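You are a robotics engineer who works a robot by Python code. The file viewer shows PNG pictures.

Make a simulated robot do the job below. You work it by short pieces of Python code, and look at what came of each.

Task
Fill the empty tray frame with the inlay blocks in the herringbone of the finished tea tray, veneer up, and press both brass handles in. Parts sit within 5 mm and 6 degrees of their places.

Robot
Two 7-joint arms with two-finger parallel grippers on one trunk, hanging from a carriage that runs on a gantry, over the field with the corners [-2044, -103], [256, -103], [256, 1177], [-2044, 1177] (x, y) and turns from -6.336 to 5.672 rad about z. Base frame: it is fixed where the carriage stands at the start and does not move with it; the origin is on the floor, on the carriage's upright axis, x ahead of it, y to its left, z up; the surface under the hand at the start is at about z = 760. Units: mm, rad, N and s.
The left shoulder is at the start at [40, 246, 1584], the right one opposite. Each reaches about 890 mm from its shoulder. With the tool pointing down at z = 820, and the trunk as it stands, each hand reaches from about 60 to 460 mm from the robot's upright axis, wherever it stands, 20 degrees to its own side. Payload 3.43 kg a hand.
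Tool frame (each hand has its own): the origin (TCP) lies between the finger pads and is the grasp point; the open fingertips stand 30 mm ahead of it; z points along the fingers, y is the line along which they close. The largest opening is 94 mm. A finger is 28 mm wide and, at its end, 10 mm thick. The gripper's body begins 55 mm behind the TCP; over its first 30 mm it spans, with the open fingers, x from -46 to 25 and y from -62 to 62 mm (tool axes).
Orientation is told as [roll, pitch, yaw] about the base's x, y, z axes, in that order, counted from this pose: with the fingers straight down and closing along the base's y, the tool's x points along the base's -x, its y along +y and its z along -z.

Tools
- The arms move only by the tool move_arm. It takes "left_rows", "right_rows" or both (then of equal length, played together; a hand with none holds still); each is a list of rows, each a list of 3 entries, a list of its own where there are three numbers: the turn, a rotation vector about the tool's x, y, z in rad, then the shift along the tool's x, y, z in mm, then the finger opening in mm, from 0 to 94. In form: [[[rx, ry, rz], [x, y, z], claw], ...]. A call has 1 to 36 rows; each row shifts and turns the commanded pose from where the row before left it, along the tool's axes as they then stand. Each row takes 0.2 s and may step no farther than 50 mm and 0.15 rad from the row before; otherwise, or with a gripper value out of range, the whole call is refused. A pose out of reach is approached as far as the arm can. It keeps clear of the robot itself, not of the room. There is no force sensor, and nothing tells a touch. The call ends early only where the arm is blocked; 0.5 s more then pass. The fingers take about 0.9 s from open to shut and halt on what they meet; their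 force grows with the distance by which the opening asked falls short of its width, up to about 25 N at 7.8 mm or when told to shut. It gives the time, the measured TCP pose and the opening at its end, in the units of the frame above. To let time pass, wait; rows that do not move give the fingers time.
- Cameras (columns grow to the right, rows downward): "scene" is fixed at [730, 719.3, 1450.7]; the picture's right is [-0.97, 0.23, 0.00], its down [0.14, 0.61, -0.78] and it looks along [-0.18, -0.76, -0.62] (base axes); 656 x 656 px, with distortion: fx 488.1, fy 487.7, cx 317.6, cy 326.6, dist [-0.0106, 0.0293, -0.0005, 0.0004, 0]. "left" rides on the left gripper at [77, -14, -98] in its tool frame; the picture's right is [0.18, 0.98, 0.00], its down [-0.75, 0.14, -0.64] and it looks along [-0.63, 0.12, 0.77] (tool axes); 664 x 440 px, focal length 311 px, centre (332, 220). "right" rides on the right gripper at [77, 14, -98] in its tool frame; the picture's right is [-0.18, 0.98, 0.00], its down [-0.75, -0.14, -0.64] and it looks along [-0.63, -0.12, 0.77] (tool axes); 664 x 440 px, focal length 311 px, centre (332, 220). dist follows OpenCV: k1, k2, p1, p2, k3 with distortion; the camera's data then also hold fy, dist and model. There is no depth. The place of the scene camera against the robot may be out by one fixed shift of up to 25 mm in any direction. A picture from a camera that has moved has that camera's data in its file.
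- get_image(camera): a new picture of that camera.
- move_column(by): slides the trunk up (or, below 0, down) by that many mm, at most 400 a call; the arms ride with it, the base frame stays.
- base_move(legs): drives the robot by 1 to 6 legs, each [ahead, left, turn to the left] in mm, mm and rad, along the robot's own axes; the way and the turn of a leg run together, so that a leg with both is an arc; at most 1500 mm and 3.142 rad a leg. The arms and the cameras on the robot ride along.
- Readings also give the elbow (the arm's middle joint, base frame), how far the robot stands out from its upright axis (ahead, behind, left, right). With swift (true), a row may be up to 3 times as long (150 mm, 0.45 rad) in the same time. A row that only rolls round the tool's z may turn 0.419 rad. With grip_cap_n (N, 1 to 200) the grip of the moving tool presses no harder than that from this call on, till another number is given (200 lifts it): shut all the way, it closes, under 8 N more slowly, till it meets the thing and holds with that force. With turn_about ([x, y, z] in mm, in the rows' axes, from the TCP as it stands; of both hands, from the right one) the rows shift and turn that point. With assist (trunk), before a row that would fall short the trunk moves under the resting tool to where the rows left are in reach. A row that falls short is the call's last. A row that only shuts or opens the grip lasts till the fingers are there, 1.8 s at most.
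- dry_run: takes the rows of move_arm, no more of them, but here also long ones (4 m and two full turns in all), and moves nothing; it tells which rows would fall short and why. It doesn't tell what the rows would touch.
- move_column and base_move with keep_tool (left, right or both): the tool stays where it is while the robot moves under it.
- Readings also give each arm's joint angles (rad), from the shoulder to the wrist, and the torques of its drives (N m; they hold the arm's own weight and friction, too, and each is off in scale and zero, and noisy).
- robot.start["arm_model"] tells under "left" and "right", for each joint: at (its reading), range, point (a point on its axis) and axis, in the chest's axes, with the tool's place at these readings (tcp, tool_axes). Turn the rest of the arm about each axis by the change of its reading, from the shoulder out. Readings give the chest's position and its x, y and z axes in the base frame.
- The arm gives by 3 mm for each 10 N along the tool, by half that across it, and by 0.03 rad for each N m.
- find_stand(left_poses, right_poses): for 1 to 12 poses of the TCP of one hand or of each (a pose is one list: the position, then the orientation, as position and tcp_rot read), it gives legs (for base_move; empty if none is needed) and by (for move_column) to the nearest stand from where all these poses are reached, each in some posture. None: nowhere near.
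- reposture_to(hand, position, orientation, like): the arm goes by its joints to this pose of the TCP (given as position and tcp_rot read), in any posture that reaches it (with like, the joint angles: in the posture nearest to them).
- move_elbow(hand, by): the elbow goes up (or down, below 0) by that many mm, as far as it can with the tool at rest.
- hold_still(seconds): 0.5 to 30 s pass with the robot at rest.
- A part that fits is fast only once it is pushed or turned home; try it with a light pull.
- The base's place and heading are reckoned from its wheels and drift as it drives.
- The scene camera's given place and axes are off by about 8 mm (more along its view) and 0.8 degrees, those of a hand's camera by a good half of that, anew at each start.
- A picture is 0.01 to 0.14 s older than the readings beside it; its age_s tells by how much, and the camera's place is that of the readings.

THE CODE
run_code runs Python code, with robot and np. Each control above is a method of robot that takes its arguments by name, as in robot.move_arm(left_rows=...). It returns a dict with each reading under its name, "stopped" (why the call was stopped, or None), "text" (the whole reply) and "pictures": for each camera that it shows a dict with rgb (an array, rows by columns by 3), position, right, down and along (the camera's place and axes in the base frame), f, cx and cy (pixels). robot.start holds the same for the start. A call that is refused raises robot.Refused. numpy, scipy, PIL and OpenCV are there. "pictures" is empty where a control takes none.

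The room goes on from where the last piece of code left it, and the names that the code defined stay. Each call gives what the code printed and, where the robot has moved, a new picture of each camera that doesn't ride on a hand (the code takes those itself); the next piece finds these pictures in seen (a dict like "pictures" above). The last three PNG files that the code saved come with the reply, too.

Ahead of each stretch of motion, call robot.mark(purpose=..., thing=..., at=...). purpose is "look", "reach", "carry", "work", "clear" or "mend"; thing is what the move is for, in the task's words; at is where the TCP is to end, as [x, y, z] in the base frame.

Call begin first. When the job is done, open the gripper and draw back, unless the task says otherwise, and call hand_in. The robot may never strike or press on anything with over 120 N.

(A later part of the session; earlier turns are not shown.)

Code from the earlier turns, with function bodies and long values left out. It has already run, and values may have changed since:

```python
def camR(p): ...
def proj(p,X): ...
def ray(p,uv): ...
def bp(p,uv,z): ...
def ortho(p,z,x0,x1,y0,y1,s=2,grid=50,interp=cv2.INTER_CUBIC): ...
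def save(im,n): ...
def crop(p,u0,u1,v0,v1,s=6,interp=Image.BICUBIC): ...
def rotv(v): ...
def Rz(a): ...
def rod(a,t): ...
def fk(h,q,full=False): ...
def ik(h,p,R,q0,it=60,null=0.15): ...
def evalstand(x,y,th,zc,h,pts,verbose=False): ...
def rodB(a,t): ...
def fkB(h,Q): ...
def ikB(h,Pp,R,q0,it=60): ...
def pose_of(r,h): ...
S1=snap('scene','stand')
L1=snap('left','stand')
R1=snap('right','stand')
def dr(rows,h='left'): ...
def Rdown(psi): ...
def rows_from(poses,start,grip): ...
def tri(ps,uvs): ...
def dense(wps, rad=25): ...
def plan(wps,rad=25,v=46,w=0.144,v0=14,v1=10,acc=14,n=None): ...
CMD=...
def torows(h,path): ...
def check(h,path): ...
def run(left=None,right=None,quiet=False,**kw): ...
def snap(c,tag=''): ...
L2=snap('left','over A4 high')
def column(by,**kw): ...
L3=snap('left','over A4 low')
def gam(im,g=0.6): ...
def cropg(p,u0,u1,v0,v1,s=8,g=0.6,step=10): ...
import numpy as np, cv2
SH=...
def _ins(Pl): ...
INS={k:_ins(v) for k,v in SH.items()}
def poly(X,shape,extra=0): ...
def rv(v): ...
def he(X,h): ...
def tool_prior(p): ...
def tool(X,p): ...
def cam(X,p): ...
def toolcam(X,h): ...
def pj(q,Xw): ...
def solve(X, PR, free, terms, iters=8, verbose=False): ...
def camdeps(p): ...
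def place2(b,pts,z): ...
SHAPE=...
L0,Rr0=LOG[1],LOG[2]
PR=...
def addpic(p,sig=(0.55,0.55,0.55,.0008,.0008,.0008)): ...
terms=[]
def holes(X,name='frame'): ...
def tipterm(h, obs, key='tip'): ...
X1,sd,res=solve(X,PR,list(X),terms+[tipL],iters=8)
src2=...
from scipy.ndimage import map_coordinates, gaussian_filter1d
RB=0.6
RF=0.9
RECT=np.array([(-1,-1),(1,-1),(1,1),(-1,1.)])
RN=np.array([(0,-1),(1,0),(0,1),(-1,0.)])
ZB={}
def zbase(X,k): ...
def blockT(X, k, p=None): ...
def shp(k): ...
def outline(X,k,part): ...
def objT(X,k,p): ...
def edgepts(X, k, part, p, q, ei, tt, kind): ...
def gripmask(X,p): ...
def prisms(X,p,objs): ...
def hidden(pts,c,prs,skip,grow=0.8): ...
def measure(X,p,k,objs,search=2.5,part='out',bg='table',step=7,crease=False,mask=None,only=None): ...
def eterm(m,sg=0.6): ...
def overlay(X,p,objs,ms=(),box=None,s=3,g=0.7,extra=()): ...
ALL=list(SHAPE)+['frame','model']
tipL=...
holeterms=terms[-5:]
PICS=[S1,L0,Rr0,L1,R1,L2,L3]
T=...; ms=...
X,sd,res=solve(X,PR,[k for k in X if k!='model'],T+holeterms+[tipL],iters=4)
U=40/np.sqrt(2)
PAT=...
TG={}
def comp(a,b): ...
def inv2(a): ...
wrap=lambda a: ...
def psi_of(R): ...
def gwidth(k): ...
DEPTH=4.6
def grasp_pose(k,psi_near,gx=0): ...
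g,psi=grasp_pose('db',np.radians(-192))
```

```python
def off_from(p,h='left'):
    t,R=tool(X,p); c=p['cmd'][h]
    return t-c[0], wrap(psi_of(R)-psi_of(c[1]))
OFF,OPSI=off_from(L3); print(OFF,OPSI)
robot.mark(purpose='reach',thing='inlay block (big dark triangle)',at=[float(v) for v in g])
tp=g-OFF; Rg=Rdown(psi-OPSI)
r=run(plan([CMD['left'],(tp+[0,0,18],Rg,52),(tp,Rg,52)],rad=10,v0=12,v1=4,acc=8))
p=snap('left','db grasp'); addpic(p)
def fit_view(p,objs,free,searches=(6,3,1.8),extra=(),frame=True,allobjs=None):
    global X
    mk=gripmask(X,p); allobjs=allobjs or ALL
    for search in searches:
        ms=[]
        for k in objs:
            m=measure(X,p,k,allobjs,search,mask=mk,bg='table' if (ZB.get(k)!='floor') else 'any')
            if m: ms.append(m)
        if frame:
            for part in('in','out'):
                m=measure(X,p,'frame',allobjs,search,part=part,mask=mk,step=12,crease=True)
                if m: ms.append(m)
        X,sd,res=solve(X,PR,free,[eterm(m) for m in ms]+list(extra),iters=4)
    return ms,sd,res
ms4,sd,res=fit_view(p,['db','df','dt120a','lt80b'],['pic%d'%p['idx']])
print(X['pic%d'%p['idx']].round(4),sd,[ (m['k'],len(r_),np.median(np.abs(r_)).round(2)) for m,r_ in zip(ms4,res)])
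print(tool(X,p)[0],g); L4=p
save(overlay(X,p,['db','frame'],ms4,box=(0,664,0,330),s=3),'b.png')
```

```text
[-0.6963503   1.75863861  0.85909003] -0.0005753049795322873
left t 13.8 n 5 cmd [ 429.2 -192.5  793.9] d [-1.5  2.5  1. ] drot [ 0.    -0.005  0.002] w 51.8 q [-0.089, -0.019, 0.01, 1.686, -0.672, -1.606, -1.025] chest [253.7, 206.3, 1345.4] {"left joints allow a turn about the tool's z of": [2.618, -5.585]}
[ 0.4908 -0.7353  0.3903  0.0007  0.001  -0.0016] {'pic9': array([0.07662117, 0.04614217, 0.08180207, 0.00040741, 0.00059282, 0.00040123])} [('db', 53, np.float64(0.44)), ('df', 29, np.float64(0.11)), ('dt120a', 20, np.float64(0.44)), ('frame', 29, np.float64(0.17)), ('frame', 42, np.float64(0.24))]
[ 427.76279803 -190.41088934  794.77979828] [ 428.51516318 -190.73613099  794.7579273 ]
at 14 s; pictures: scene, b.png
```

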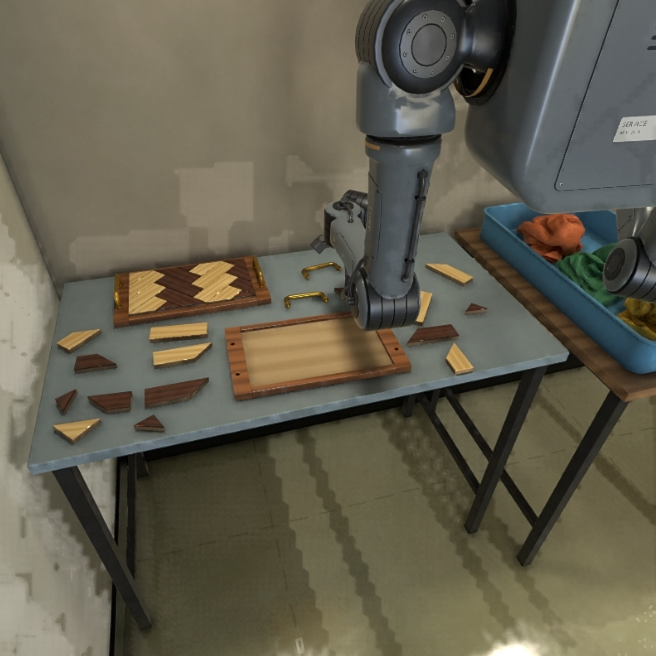

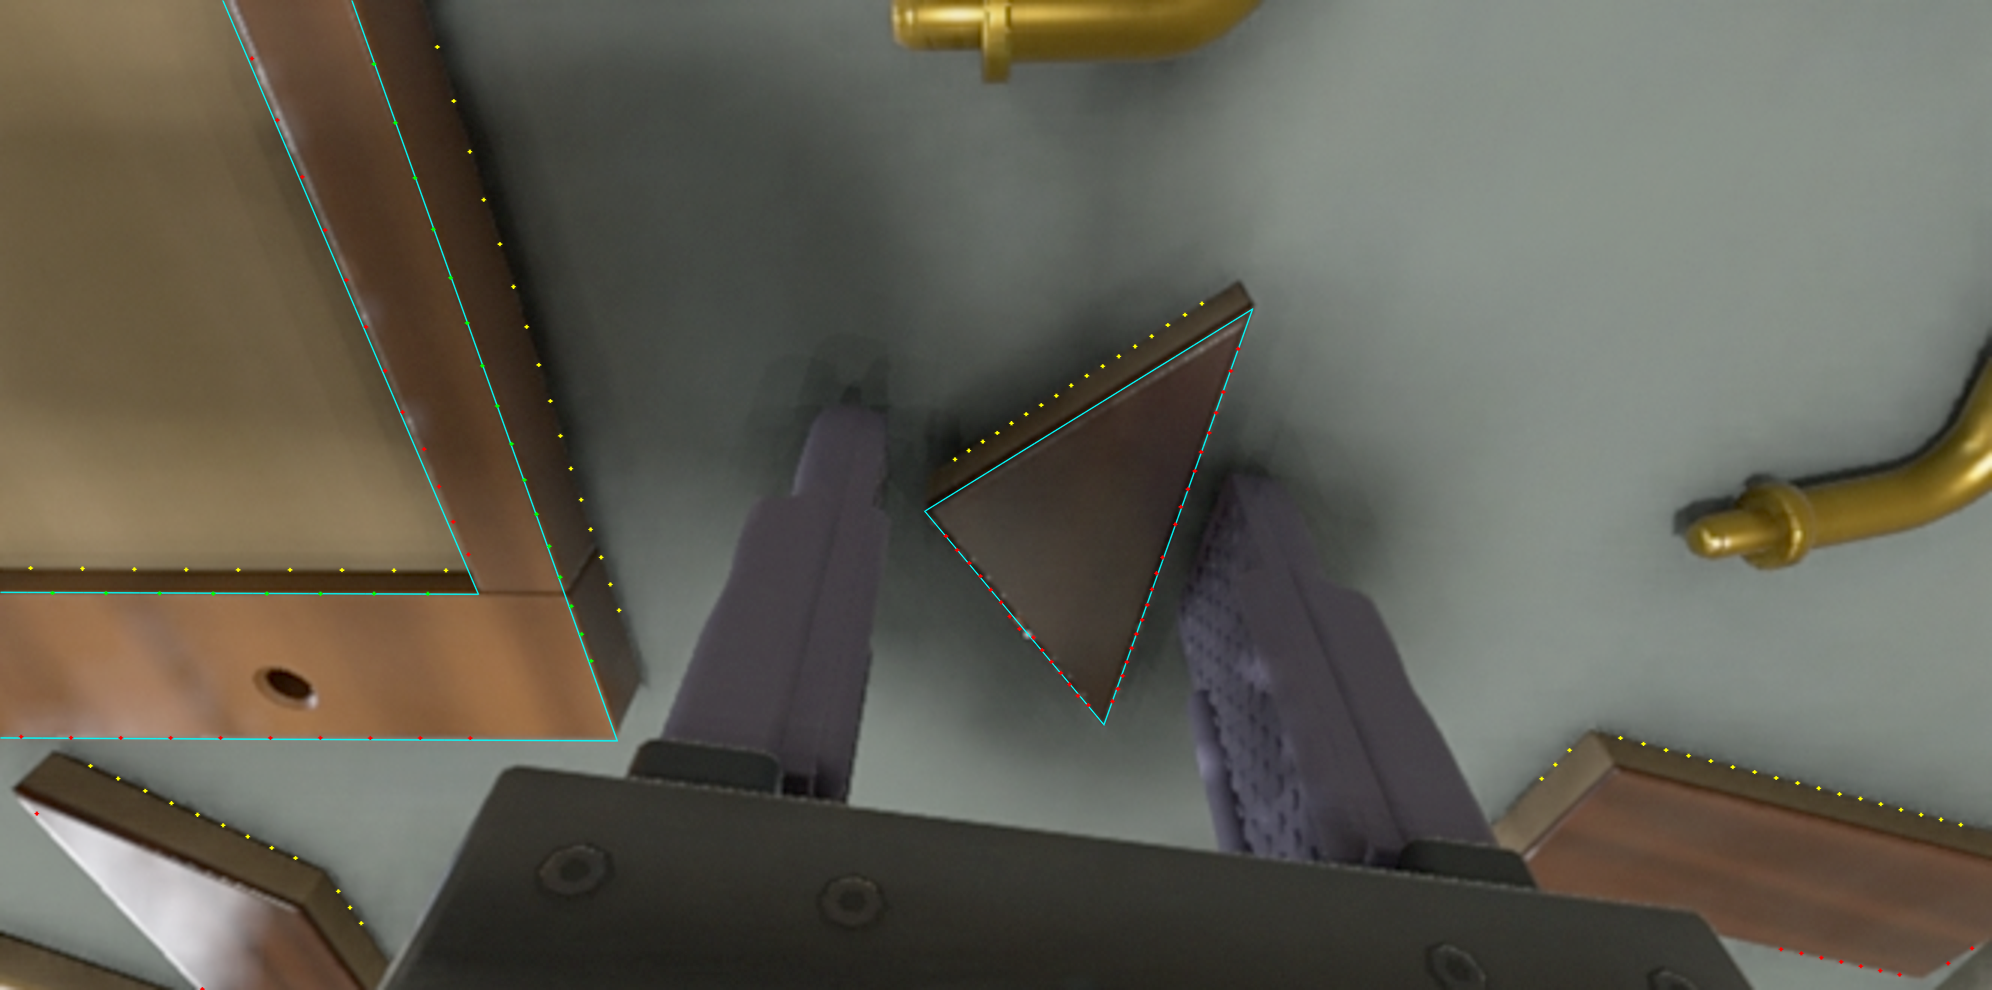

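```python
MS=ms+ms4   # kept edge measurements for the joint fit
def joint(extra=(),fixed=('model',),iters=3):
    global X
    T=[eterm(m) for m in MS]+holeterms+[tipL]+list(extra)
    used=set(d for t in T for d in t[0])
    X,sd,res=solve(X,PR,[k for k in X if k in used and k not in fixed],T,iters=iters)
    for k in ('s','zt','H','he_left','frame','hole','fz','fin','fout'): print(k,X[k].round(3),sd[k].round(3))
    return sd,res
sd,res=joint()
print(tool(X,L4)[0],grasp_pose('db',psi))
c=CMD['left']
r=run([(c[0],c[1],34.0)])
L5=snap('left','db closed'); addpic(L5)
save(overlay(X,L5,['db'],box=(230,480,60,290),s=5),'b.png')
```

```text
s [0.613] [0.058]
zt [758.348] [0.691]
H [10.788] [0.198]
he_left [-1.491 -7.071 -0.833  0.005  0.003  0.001] [0.291 0.251 0.284 0.001 0.001 0.002]
frame [559.968 -13.53    0.011] [0.686 0.633 0.002]
hole [163.273  44.971] [0.531 0.267]
fz [14.774  7.967] [0.141 0.212]
fin [143.115  85.469] [0.47  0.206]
fout [175.563  99.162] [0.521 0.236]
[ 427.54894115 -190.22666054  794.55151515] (array([ 428.30361592, -190.55675157,  794.53610772]), np.float64(-3.314569255664214))
left t 14.8 n 1 cmd [ 429.2 -192.5  793.9] d [-1.5  2.8  1. ] drot [ 0.001 -0.003  0.002] w 37.9 q [-0.089, -0.019, 0.01, 1.686, -0.672, -1.606, -1.025] chest [253.7, 206.3, 1345.4] {"left joints allow a turn about the tool's z of": [2.618, -5.585]}
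at 15 s; pictures: scene, b.png
```

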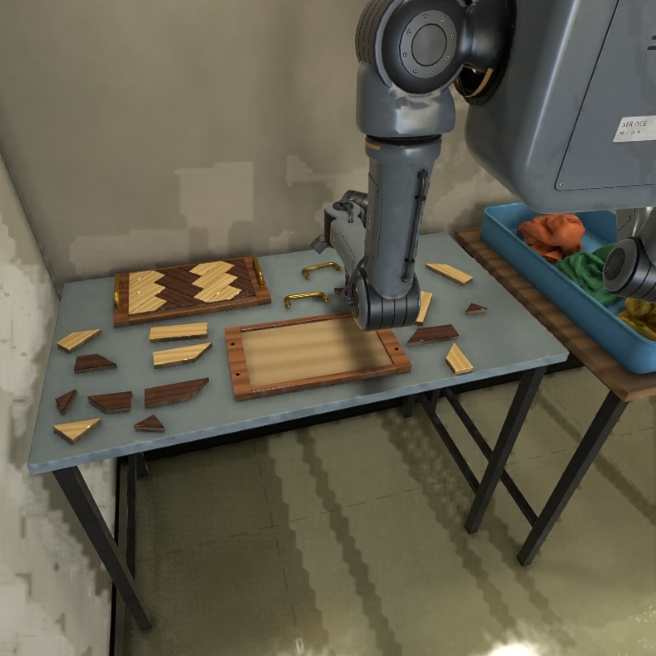

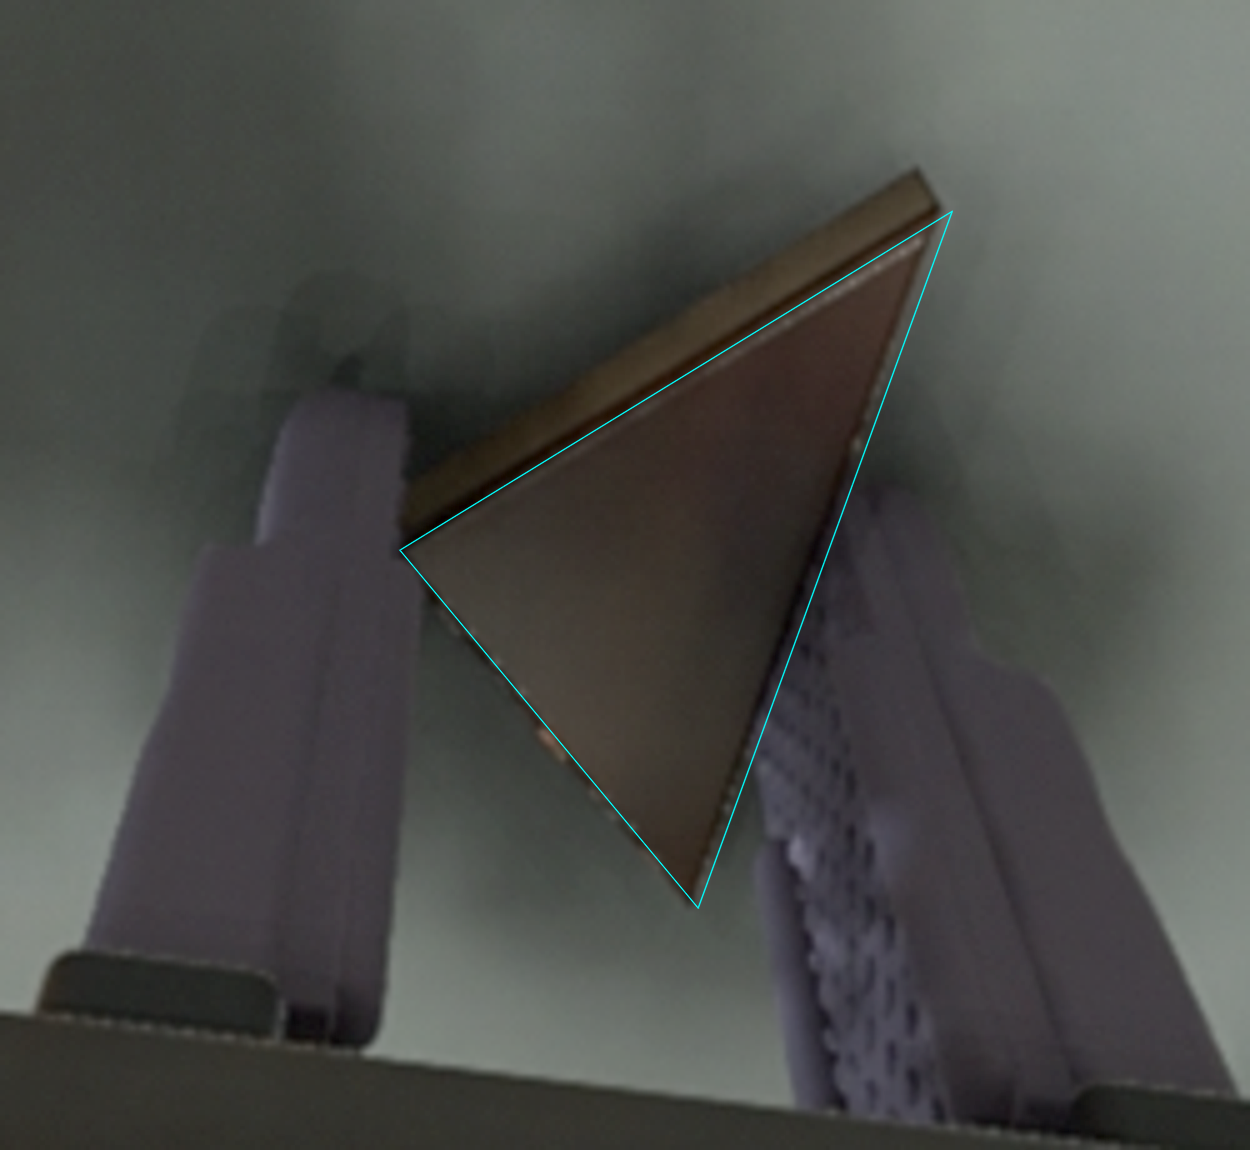

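```python
def init_held(k,p):
    t,R=tool(X,p); bt,bR=blockT(X,k); o=R.T@(bt-t); Rr=R.T@bR@np.diag([1.,-1,-1]); yaw=np.arctan2(Rr[1,0],Rr[0,0]); yaw0=np.round(yaw/np.pi)*np.pi
    ym=gwidth(k)[1]
    hk='held:'+k; X[hk]=np.array([o[0],ym*np.cos(yaw0),yaw0,o[2]-X['H'][0],0,0]); PR[hk]=(X[hk].copy(),np.array([1.5,.6,.02,.4,.006,.006]))
    return hk
def tool_for(hk,b,zb):
    # level tool pose that brings the held block to plane pose b with its bottom at zb
    h=X[hk]; Rr=Rz(h[2])@np.diag([1.,-1,-1]); R=Rz(b[2])@Rr.T
    return np.array([b[0],b[1],zb])-R@np.array([h[0],h[1],h[3]+X['H'][0]]),psi_of(R)
def held_world(hk,p):
    t,R=blockT(X,hk,p); return np.array([t[0],t[1],np.arctan2(R[1,0],R[0,0])]),t[2],R[:,2]
def travel(p1,psi1,grip,zs,up=14,down=10,grip_up=None,via=(),v0=12,v1=6):
    p0,Ra,g0=CMD['left']; psi0=PSI
    p1=np.asarray(p1,float); wps=[CMD['left']]
    a=np.array([p0[0],p0[1],zs]); b=np.array([p1[0],p1[1],max(zs,p1[2])])
    wps.append((a,Ra,g0 if grip_up is None else grip_up)); rad=[(up,25)]
    pts=[a]+[np.r_[v,zs] for v in via]+[b]; Ls=np.r_[0,np.cumsum([np.linalg.norm(u-v) for u,v in zip(pts[:-1],pts[1:])])]
    fr=sorted(set(list(Ls[1:-1]/Ls[-1])+([0.5] if abs(psi1-psi0)>2.5 and not len(via) else [])))
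    for f in fr:
        wps.append((np.array([np.interp(f*Ls[-1],Ls,[u[i] for u in pts]) for i in range(3)]),Rdown(psi0+(psi1-psi0)*f),wps[1][2]+(grip-wps[1][2])*f)); rad.append((80,80))
    if b[2]-p1[2]>1: wps.append((b,Rdown(psi1),grip)); rad.append((30,down))
    wps.append((p1,Rdown(psi1),grip))
    return plan(wps,rad=rad,v0=v0,v1=v1)
OFF,OPSI=off_from(L4); PSI=psi_of(CMD['left'][1]); PSI+=2*np.pi*np.round((np.radians(-190)-PSI)/(2*np.pi))
hk=init_held('db',L4); print(X[hk])
ZF=lambda: X['zt'][0]+X['fz'][1]
tb=comp(X['frame'],TG['A4'])
tp,ps=tool_for(hk,tb+[1.0,1.0,0],ZF()+14); ps+=2*np.pi*np.round((PSI+np.radians(146)-ps)/(2*np.pi)); print(tp,np.degrees(ps))
robot.mark(purpose='carry',thing='inlay block (big dark triangle)',at=[float(tp[0]),float(tp[1]),float(tp[2]-9)])
r=run(travel(tp-OFF,ps-OPSI,34,826)); PSI=ps-OPSI
p=snap('left','A4 hover'); addpic(p); L6=p
ALL=[k for k in ALL if k!='db']
save(overlay(X,p,[hk,'frame'],box=(0,664,0,330),s=3),'b.png')
```

```text
[ 0.68277585 -0.12686095  0.         25.41762688  0.          0.        ]
[435.07624088 -85.06651967 816.52120542] -44.3498426956448
left t 19.7 n 22 cmd [436.7 -87.3 815.9] d [-1.3  1.9  0.5] drot [ 0.    -0.001 -0.004] w 37.9 q [-0.41, 0.145, -0.29, 2.035, 0.342, -1.604, 0.831] chest [253.7, 206.3, 1345.4] {"left joints allow a turn about the tool's z of": [4.189, -2.793]}
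at 20 s; pictures: scene, b.png
```

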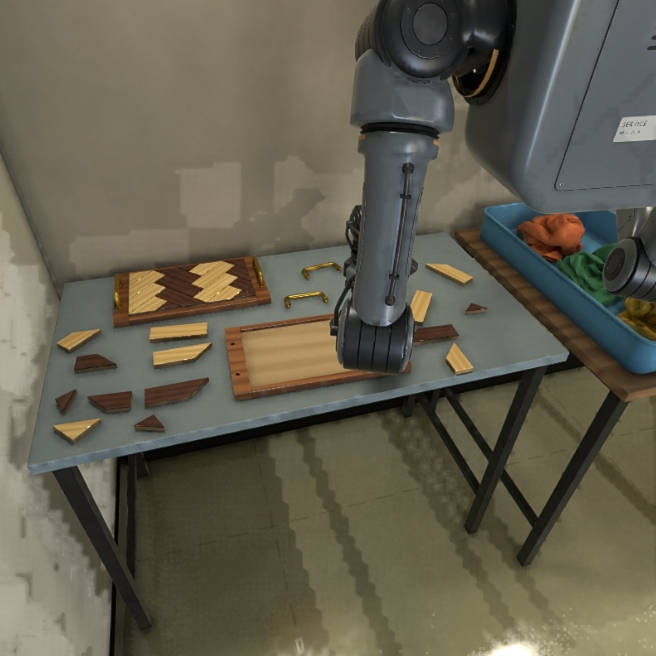

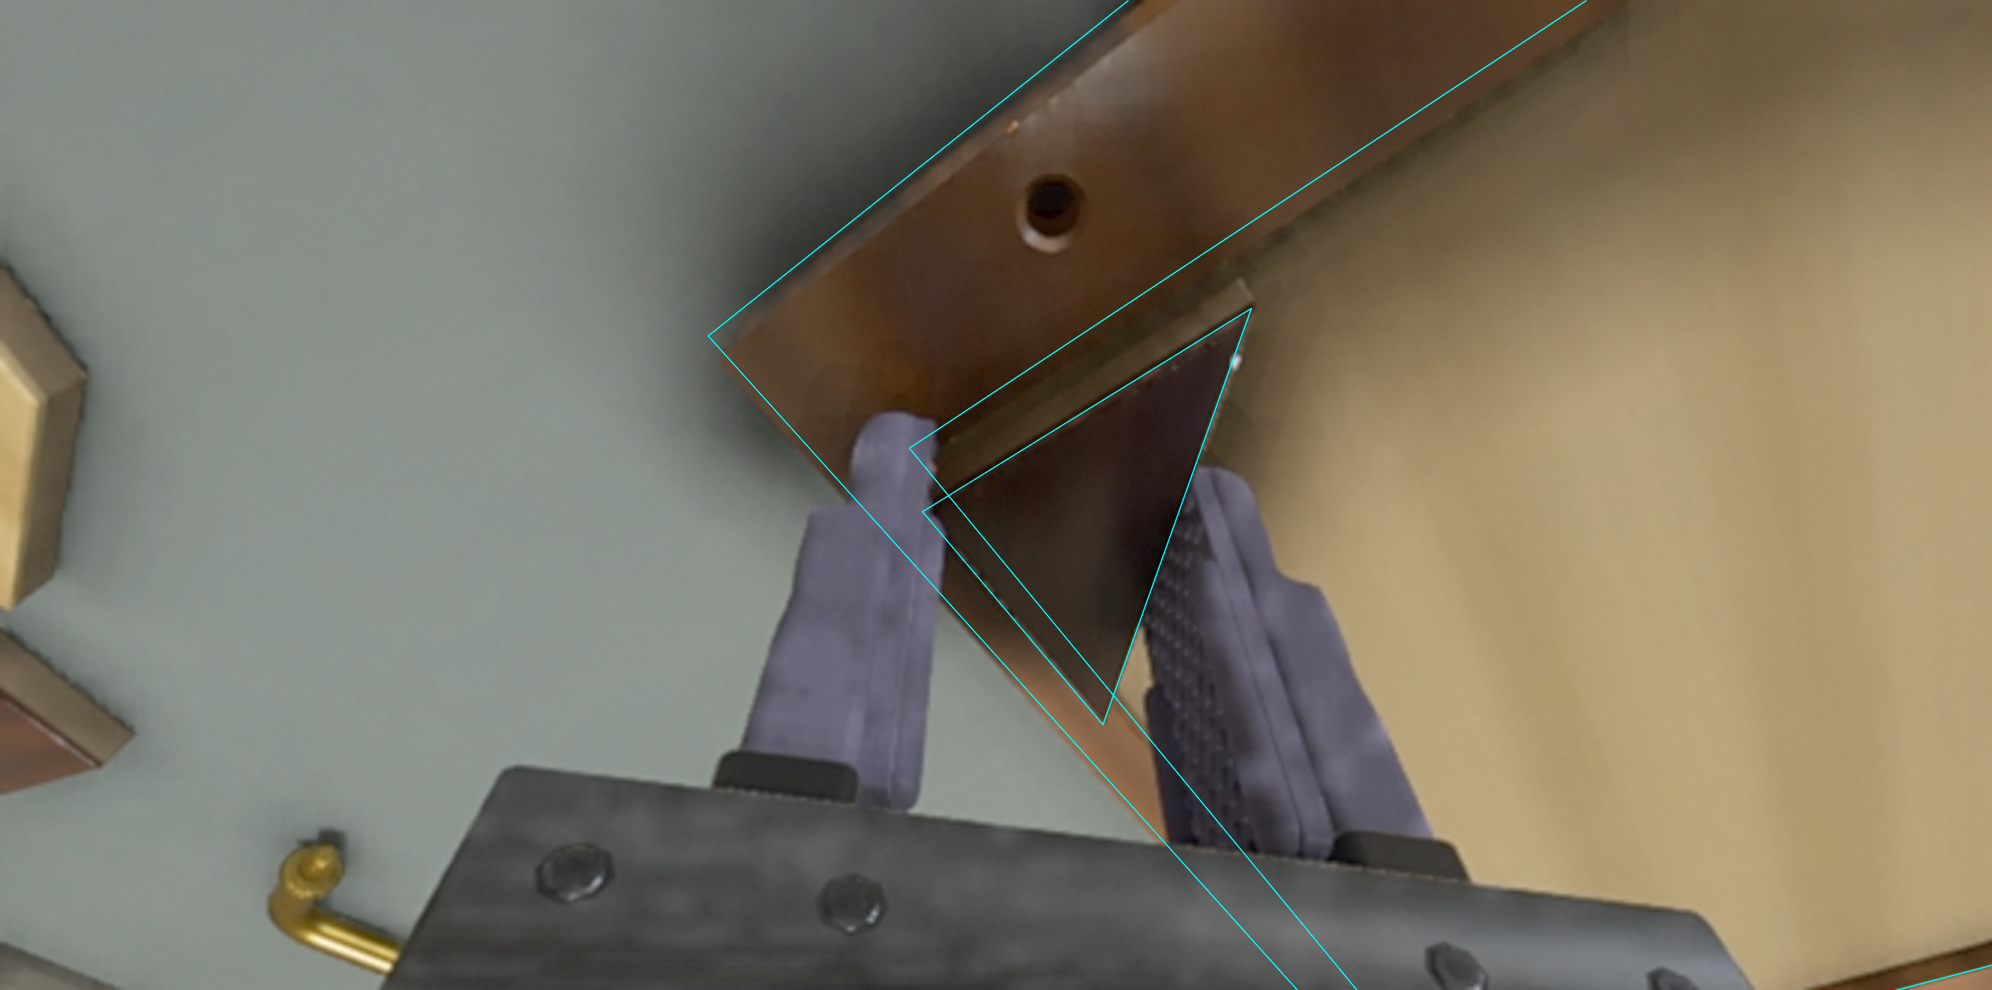

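```python
def tipterm(h,obs,key='tip'):
    o=np.array(obs,float)
    return (['he_'+h,key],lambda X:(pj(toolcam(X,h),np.c_[np.where(o[:,2]>0,X[key][0],X[key][1]),o[:,1]*o[:,0]/2,np.full(len(o),30.)])-o[:,3:]).ravel(),0.4)
X['tip']=np.array([13.4,-13.4]); PR['tip']=(np.array([13.4,-13.4]),np.array([2.,2.]))
tipL=tipterm('left',[(94,-1,1,248.2,128.8),(94,1,1,451.7,164.5),(94,1,0,429.8,209.2),(58.8,-1,1,287.3,136.2),(58.8,1,1,415.8,158.2),(58.8,1,0,397.8,203.5)])
k6='pic%d'%L6['idx']; PR[k6]=(np.zeros(6),np.array([3,3,.6,.001,.001,.002]))
ms6,sd,res=fit_view(L6,['lt80b','df'],[k6],searches=(7,4,2),allobjs=ALL+[hk])
print(X[k6].round(4),[ (m['k'],len(r_),np.median(np.abs(r_)).round(2)) for m,r_ in zip(ms6,res)])
addpic(L6); MS+=ms6
sd,res=joint(iters=6)
print(X['tip'],res[-1].round(2)); print([(p['idx'],X['pic%d'%p['idx']].round(4)) for p in (L2,L3,L4,L6)])
print([(p['idx'],np.median(np.abs(np.concatenate([r for m,r in zip(MS,res) if m['p'] is p]))).round(2)) for p in PICS+[L4,L6]])
save(overlay(X,L6,[hk,'frame'],ms6,box=(0,664,0,330),s=3),'b.png')
```

```text
[-1.1074  1.7485  0.6422 -0.0013  0.0014  0.0013] [('lt80b', 2, np.float64(1.45)), ('df', 4, np.float64(0.14)), ('frame', 5, np.float64(0.11)), ('frame', 22, np.float64(0.15))]
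s [0.615] [0.055]
zt [757.614] [0.611]
H [10.834] [0.195]
he_left [-0.052 -6.678 -0.06   0.006  0.001  0.001] [0.439 0.243 0.353 0.001 0.001 0.002]
frame [560.987 -13.896   0.01 ] [0.57  0.497 0.002]
hole [163.544  45.026] [0.475 0.261]
fz [14.795  7.997] [0.139 0.2  ]
fin [143.367  85.6  ] [0.412 0.181]
fout [175.895  99.296] [0.452 0.203]
[ 14.97270123 -11.70713341] [-0.9   0.26 -0.01 -0.1   0.09 -0.38  0.67 -0.11 -0.08 -0.02 -0.37  0.3 ]
[(6, array([ 0.3634, -0.1543,  0.0004,  0.0002, -0.0004,  0.0007])), (8, array([-0.4915,  0.0012, -0.1455, -0.0005,  0.0004, -0.0001])), (9, array([-0.1678, -0.4027,  0.0088, -0.    ,  0.0005, -0.0011])), (11, array([ 0.147 ,  0.2967,  0.4133, -0.0005,  0.0006,  0.0002]))]
[(3, np.float64(0.13)), (1, np.float64(0.18)), (2, np.float64(0.19)), (4, np.float64(0.22)), (5, np.float64(0.13)), (6, np.float64(0.36)), (8, np.float64(0.13)), (9, np.float64(0.17)), (11, np.float64(0.1))]
at 20 s; pictures: b.png
```

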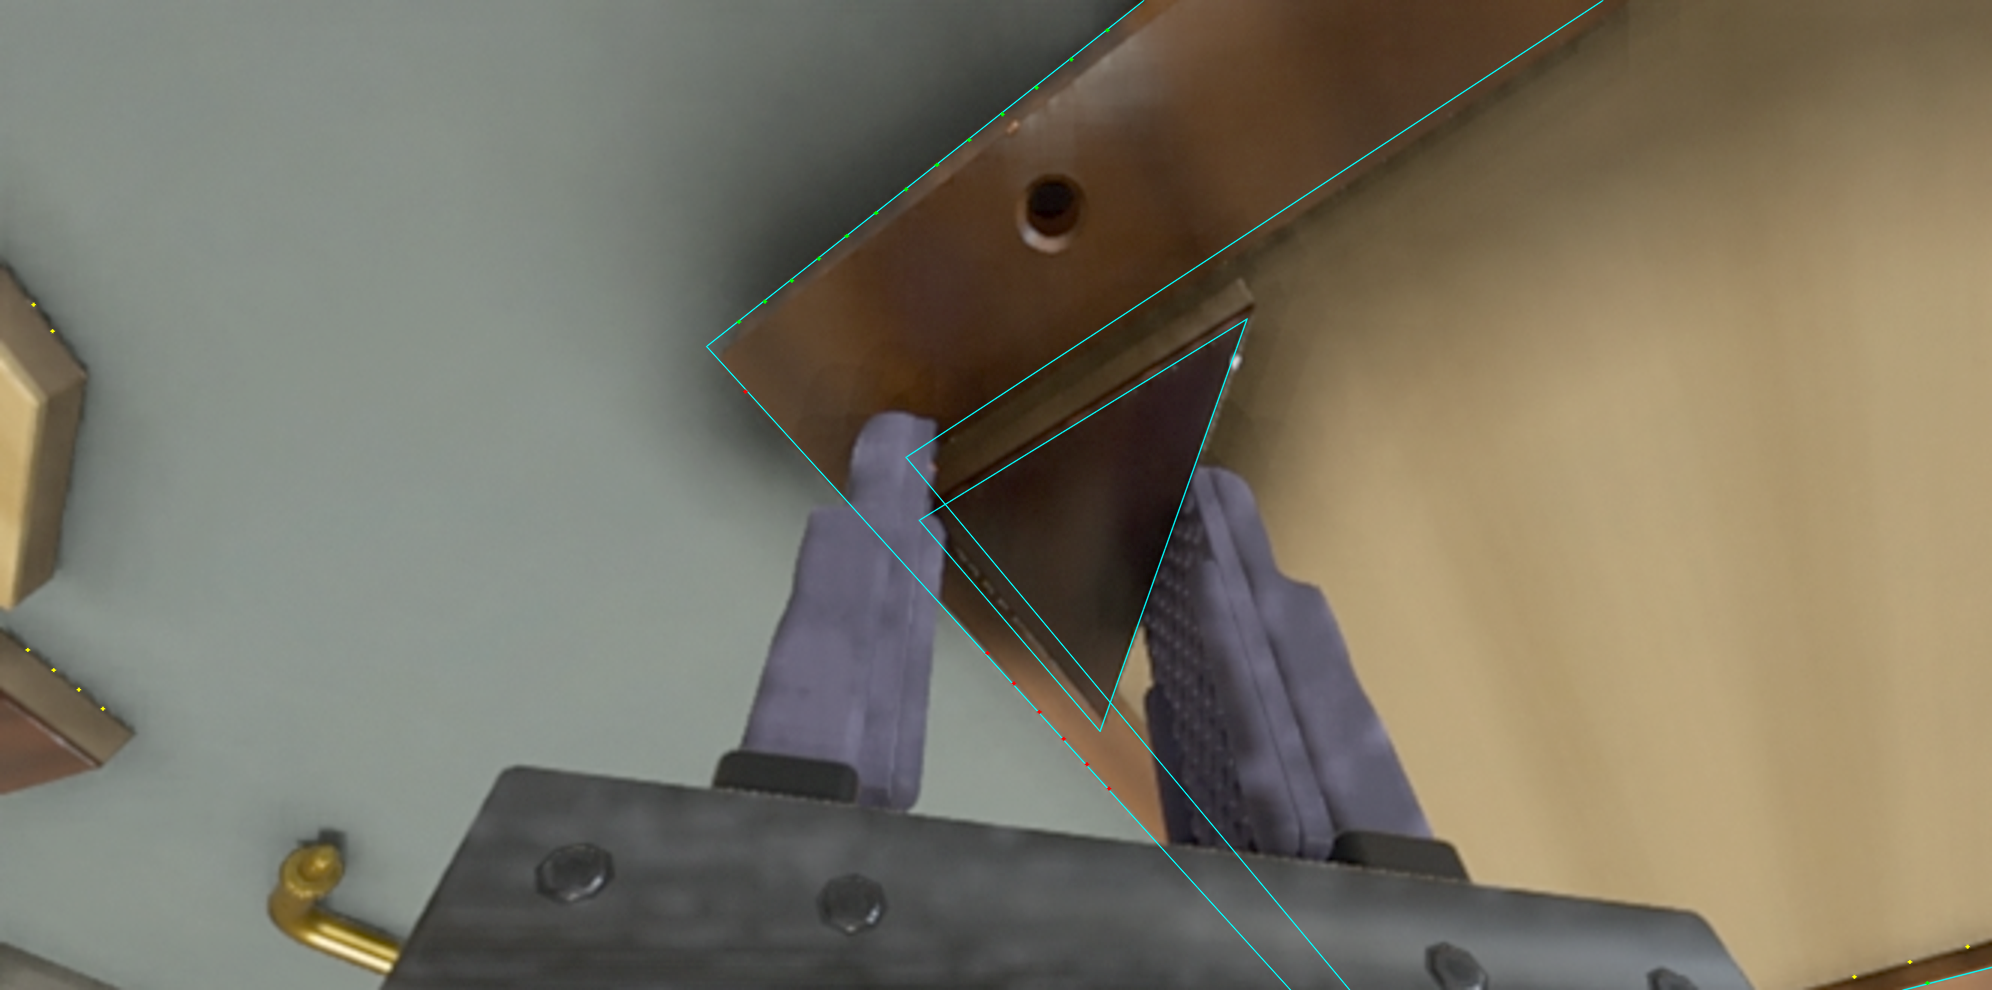

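```python
save(cropg(L6,230,480,0,200,7,g=0.5),'a.png')
save(cropg(L4,60,130,205,250,12,g=0.6),'b.png')
for p in (L3,L4,L6): print(pj(cam(X,p),holes(X)[1]))
```

```text
[137.95484274 170.7114004 ]
[ 95.04563096 229.03145409]
[347.32954623  66.78054195]
at 20 s; pictures: a.png, b.png
```

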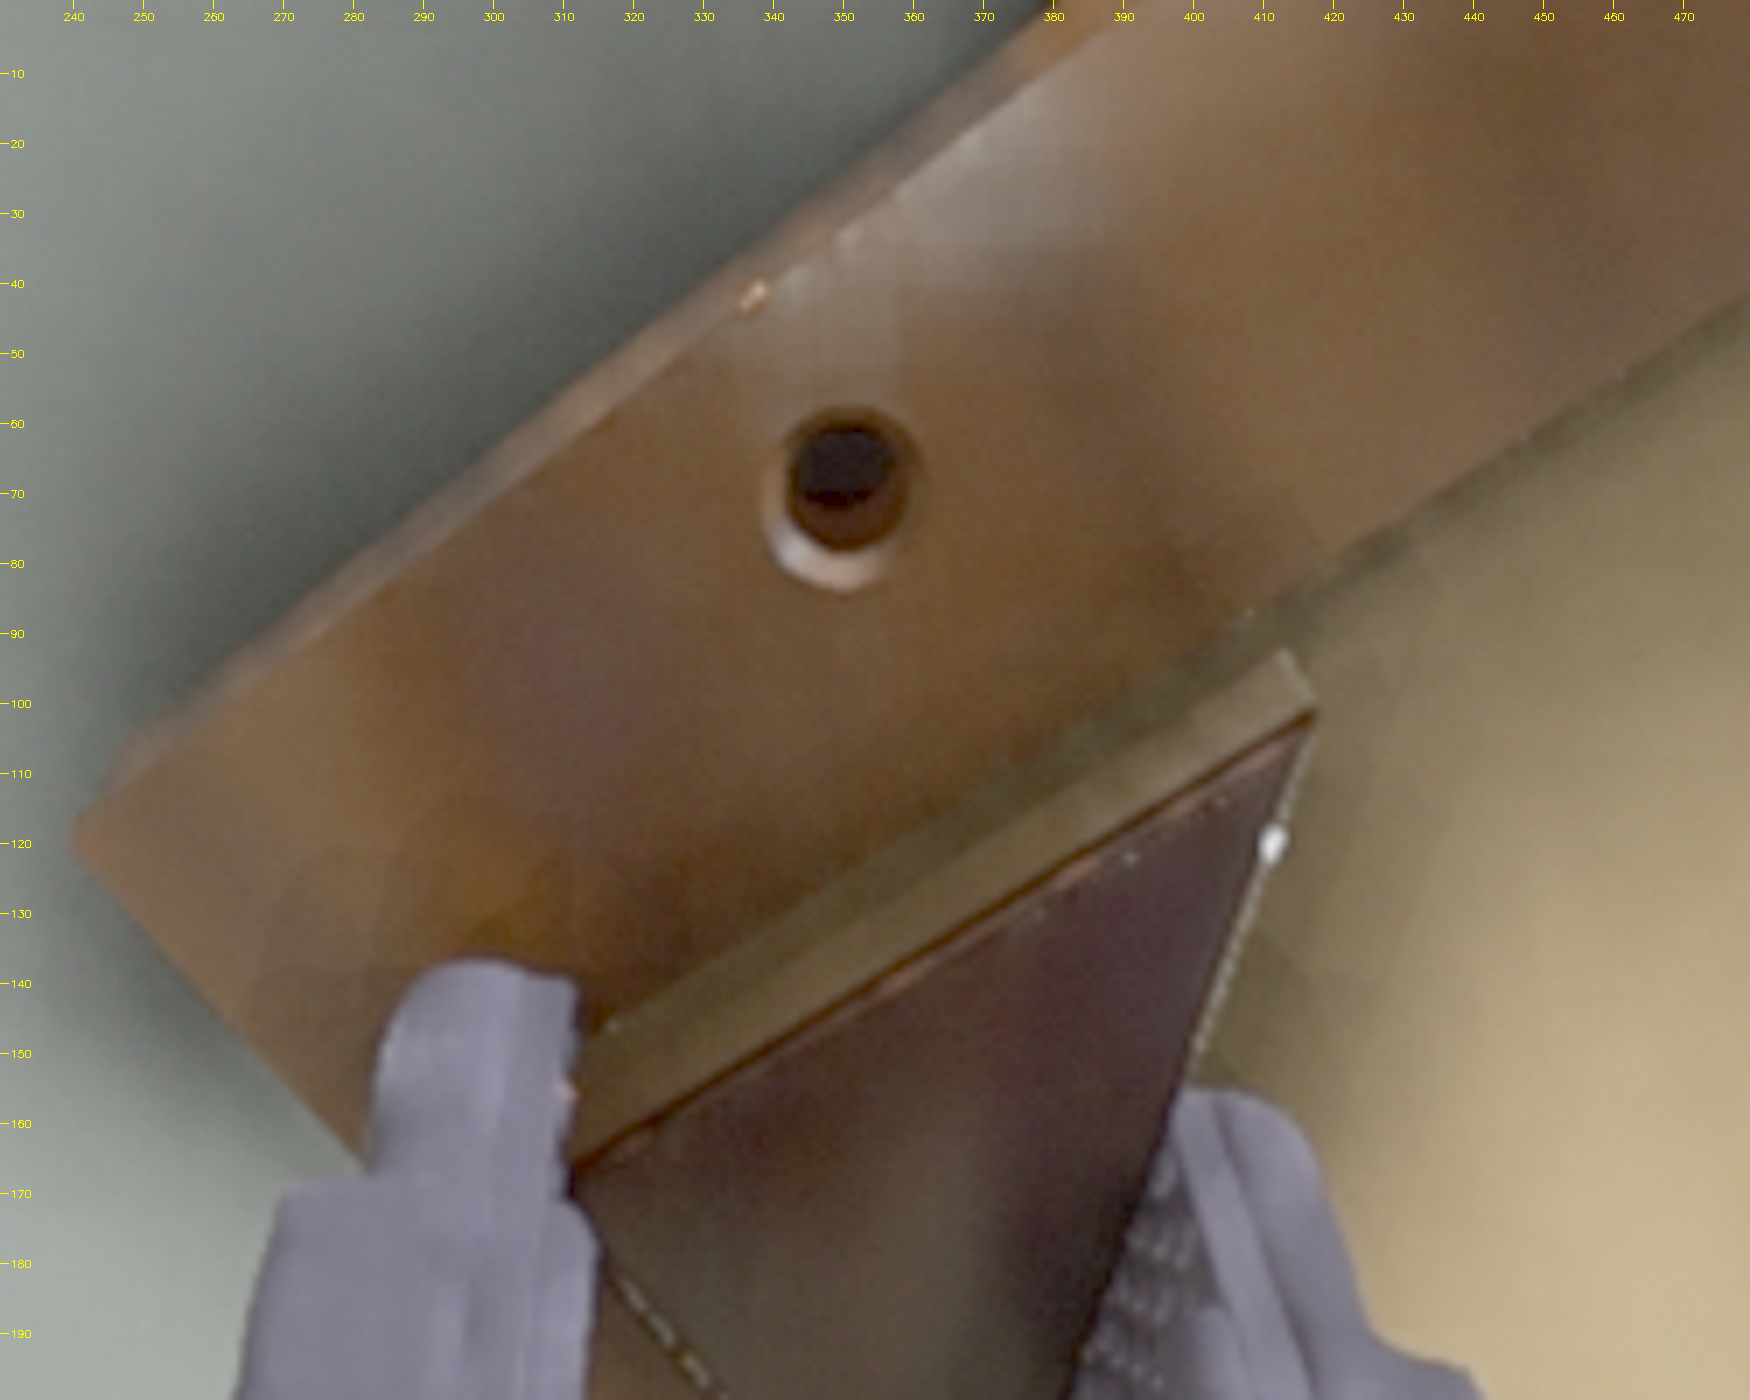

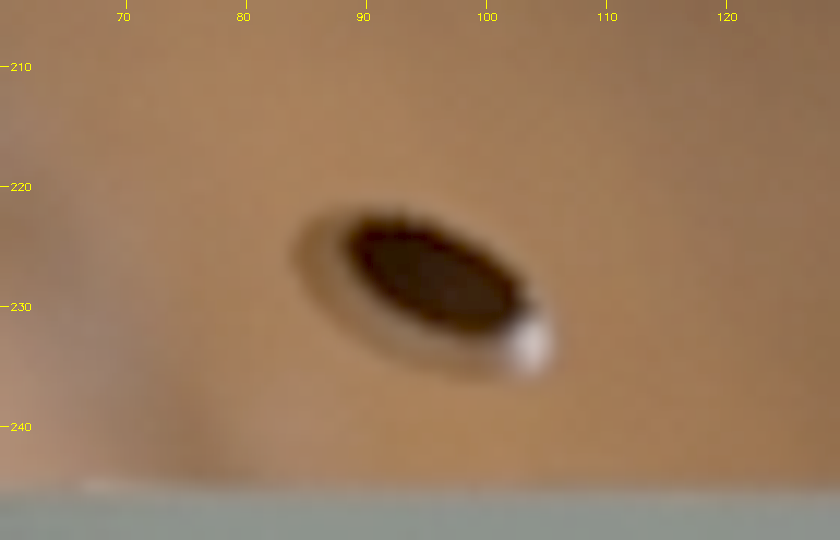

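```python
p=snap('left','A4 hover 2'); print(p['position'],L6['position'],p['age_s'],L6['age_s'])
def shift(a,b,box):
    u0,u1,v0,v1=box; f=lambda p:cv2.cvtColor(p['rgb'],cv2.COLOR_RGB2GRAY)[v0:v1,u0:u1].astype(np.float32)
    M=np.eye(2,3,dtype=np.float32); cc,M=cv2.findTransformECC(f(a),f(b),M,cv2.MOTION_TRANSLATION); return M[:,2].round(2)
print(shift(L6,p,(320,380,40,100)),shift(L4,L5,(60,130,205,250)))
MS=[m for m in MS if m['p'] is not L6]
def holeterm(p,i,uv,sg=0.3): return (camdeps(p)+['frame','hole','zt','fz'],lambda X:(pj(cam(X,p),holes(X)[i])-uv).ravel(),sg)
holeterms=holeterms[:5]+[holeterm(L4,1,[94.5,228.7]),holeterm(L6,1,[350.0,70.7])]
PR[k6]=(np.zeros(6),np.array([5,5,.6,.001,.001,.002]))
X,sd,res=solve(X,PR,[k6],holeterms[-1:],iters=4)
ms6,sd,res=fit_view(L6,['lt80b','df'],[k6],searches=(3,2),allobjs=ALL+[hk],extra=holeterms[-1:])
print(X[k6].round(4),[ (m['k'],len(r_),np.median(np.abs(r_)).round(2)) for m,r_ in zip(ms6,res)])
addpic(L6); MS+=ms6; PR['tip']=(np.array([13.4,-13.4]),np.array([5.,5.]))
sd,res=joint(iters=8)
print(X['tip'],res[-1].round(2),res[-2].round(2),res[-3].round(2)); print([(p['idx'],X['pic%d'%p['idx']].round(4)) for p in (L2,L3,L4,L6)])
print([(p['idx'],np.median(np.abs(np.concatenate([r for m,r in zip(MS,res) if m['p'] is p]))).round(2)) for p in PICS+[L4,L6]])
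save(overlay(X,L6,['frame'],ms6,box=(0,664,0,330),s=3),'b.png')
```

```text
[370.  -41.6 913.7] [370.  -41.6 913.7] 0.025 0.025
[-0.01  0.01] [ 0.5  -0.02]
[-2.1005  0.3559  0.642   0.0003 -0.001   0.0003] [('lt80b', 12, np.float64(0.26)), ('df', 7, np.float64(0.4)), ('frame', 17, np.float64(0.18)), ('frame', 37, np.float64(0.17))]
s [0.633] [0.054]
zt [758.111] [0.586]
H [10.905] [0.187]
he_left [ 0.958 -7.003 -0.355  0.005 -0.001  0.002] [0.415 0.228 0.313 0.001 0.001 0.002]
frame [561.639 -14.085   0.009] [0.569 0.496 0.002]
hole [163.254  44.779] [0.433 0.171]
fz [14.784  7.998] [0.129 0.189]
fin [143.002  85.514] [0.4  0.18]
fout [175.491  99.189] [0.441 0.2  ]
[ 15.64572557 -11.17746192] [-0.32  0.45  0.01 -0.24  0.07 -0.45  1.14  0.02  0.03 -0.1  -0.28  0.29] [0.13 0.17] [0.16 0.42]
[(6, array([ 0.6131,  0.163 , -0.0996,  0.0003, -0.0005,  0.0005])), (8, array([-0.5202,  0.1633, -0.1306, -0.0004,  0.0004, -0.0003])), (9, array([-0.2952, -0.3202,  0.0183,  0.0002,  0.0004, -0.001 ])), (11, array([-0.2821, -0.01  ,  0.4936, -0.0003,  0.0003,  0.0003]))]
[(3, np.float64(0.13)), (1, np.float64(0.18)), (2, np.float64(0.19)), (4, np.float64(0.22)), (5, np.float64(0.12)), (6, np.float64(0.32)), (8, np.float64(0.11)), (9, np.float64(0.17)), (11, np.float64(0.1))]
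at 20 s; pictures: b.png
```

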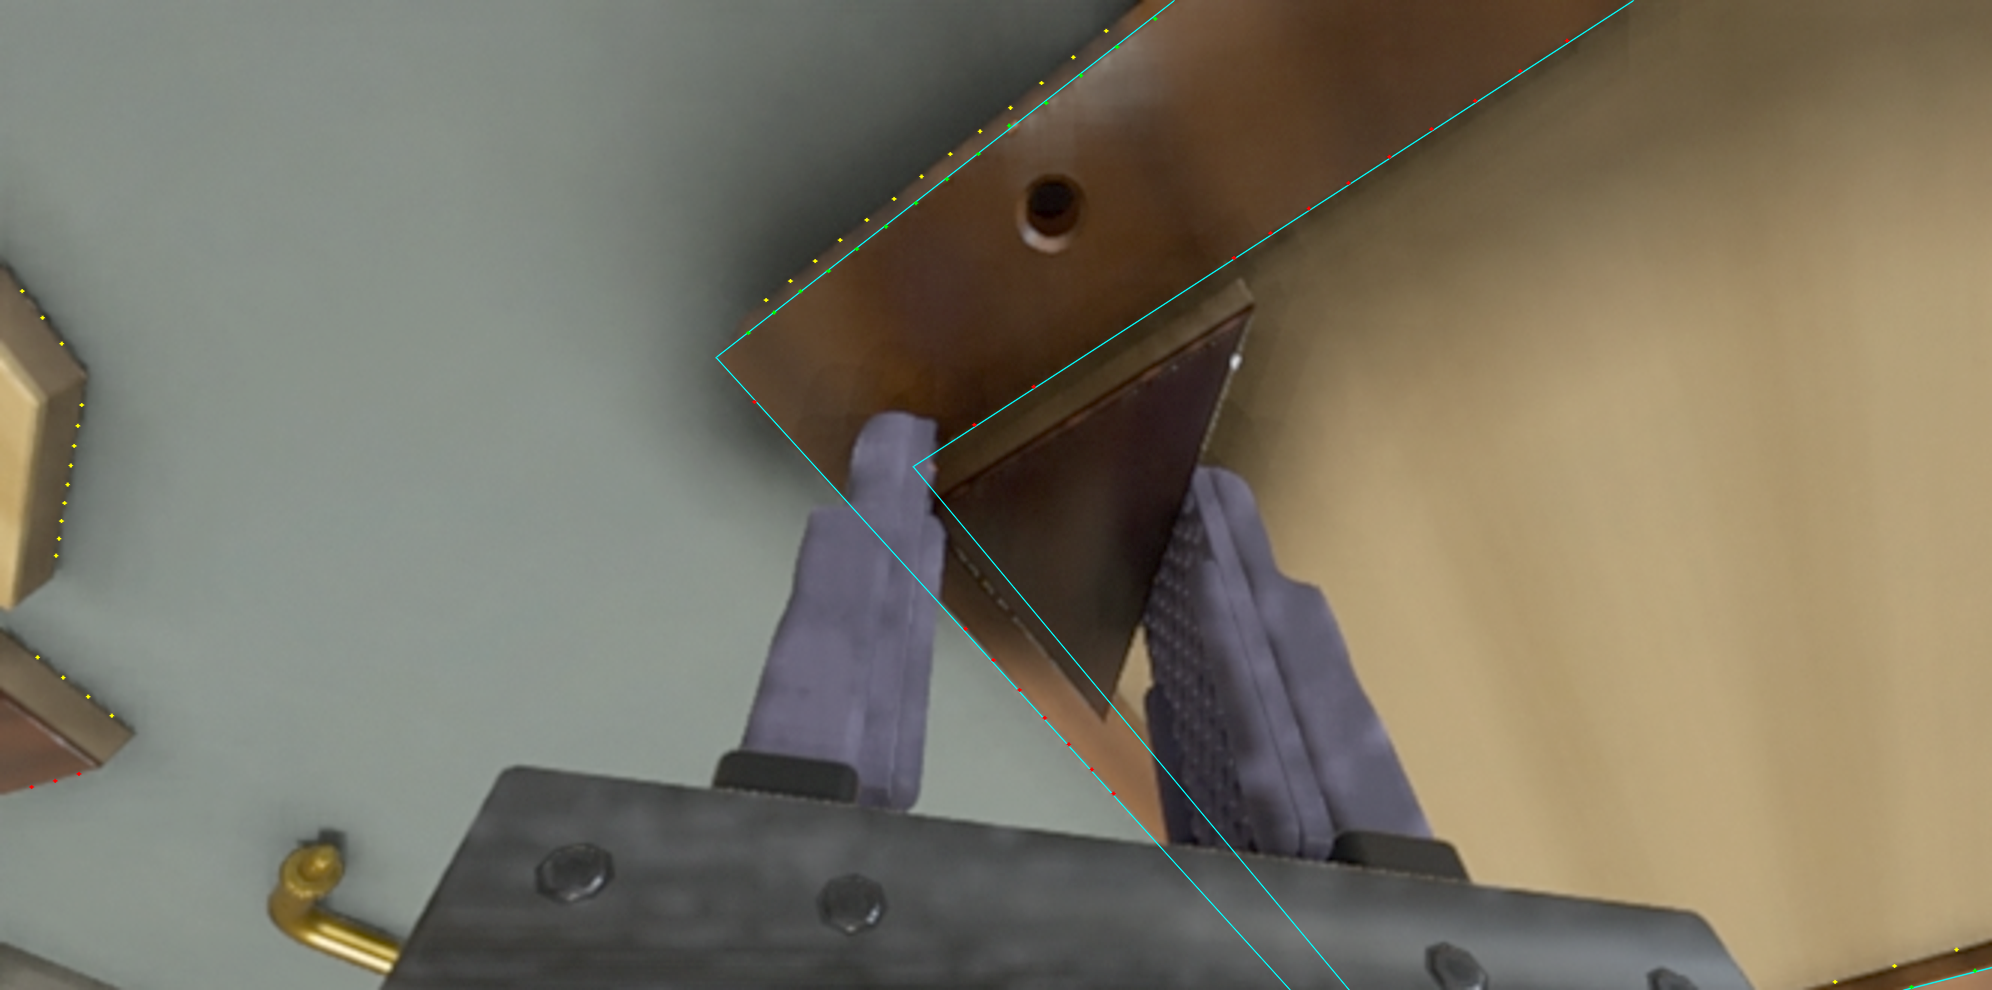

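```python
src3=r'''
def gripmask(X,p):
    h=p['cam']; m=np.zeros(p['rgb'].shape[:2],np.uint8)
    if h=='scene': return m
    q=toolcam(X,h); wd=p['read'][h+'_gripper_width']/2; xc=X['tip'].mean() if h=='left' else 0
    for sg in(-1,1):
        for (x,y0,y1,z0,z1) in ((14.,-0.3,10.5,-45,30.3),(15.5,-1.5,18,-60,7)):
            b=np.array([(a+xc,sg*(wd+y),z) for a in(-x,x) for y in(y0,y1) for z in(z0,z1)])
            cv2.fillConvexPoly(m,cv2.convexHull(pj(q,b).round().astype(np.int32)),1)
    body=np.array([(165,251),(570,300),(628,388),(664,440),(60,440),(120,335)]) if h=='left' else np.array([(85,312),(563,262),(640,370),(664,440),(0,440),(20,412)])
    cv2.fillPoly(m,[body.astype(np.int32)],1)
    for sg in(-1,1):
        b=np.array([(a,sg*(wd+y),z) for a in(-16,19) for y in(2,24) for z in(-70,-42)])
        cv2.fillConvexPoly(m,cv2.convexHull(pj(q,b).round().astype(np.int32)),1)
    return cv2.dilate(m,np.ones((3,3),np.uint8))
def fit_held(hk,p,bg,searches=(3,1.8),crease=False):
    global X
    mk=gripmask(X,p)
    for s_ in searches:
        m=measure(X,p,hk,[hk],s_,mask=mk,bg=bg,crease=crease)
        X,sd,res=solve(X,PR,[hk],[eterm(m)],iters=4)
    print(hk,X[hk].round(3),sd[hk].round(3),len(res[0]),np.median(np.abs(res[0])).round(2))
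    return m
'''
exec(src3)
hk=init_held('db',L4); print(X[hk].round(3))
m5=fit_held(hk,L5,'table'); m6=fit_held(hk,L6,'any')
b,zb,nz=held_world(hk,L6); print(comp(inv2(X['frame']),b)-TG['A4'],zb-ZF(),nz)
mk=gripmask(X,L6); im=overlay(X,L6,[hk],[m6],box=(250,470,70,270),s=5); mm=cv2.resize(mk[70:270,250:470],None,fx=5,fy=5,interpolation=0); im[mm>0]=im[mm>0]*0.8+[0,40,0]
save(np.hstack([overlay(X,L5,[hk],[m5],box=(250,470,70,270),s=5),im]),'b.png')
```

```text
[ 2.815 -0.131  0.    25.401  0.     0.   ]
held:db [ 3.227  0.029  0.006 24.865 -0.001 -0.003] [0.176 0.084 0.003 0.284 0.006 0.005] 40 0.15
held:db [ 2.666  0.06  -0.006 25.328  0.001  0.004] [0.205 0.091 0.003 0.288 0.006 0.005] 33 0.19
[-2.06092814  2.20659375  0.00300846] 14.242166244596547 [ 0.00323364 -0.00094512  0.99999433]
at 20 s; pictures: none, as the robot has not moved
```

```python
im=overlay(X,L6,[hk],[m6],box=(270,450,70,260),s=5)
save(np.hstack([overlay(X,L5,[hk],[m5],box=(270,450,70,260),s=5),im]),'b.png')
```

```text
at 20 s; pictures: b.png
```

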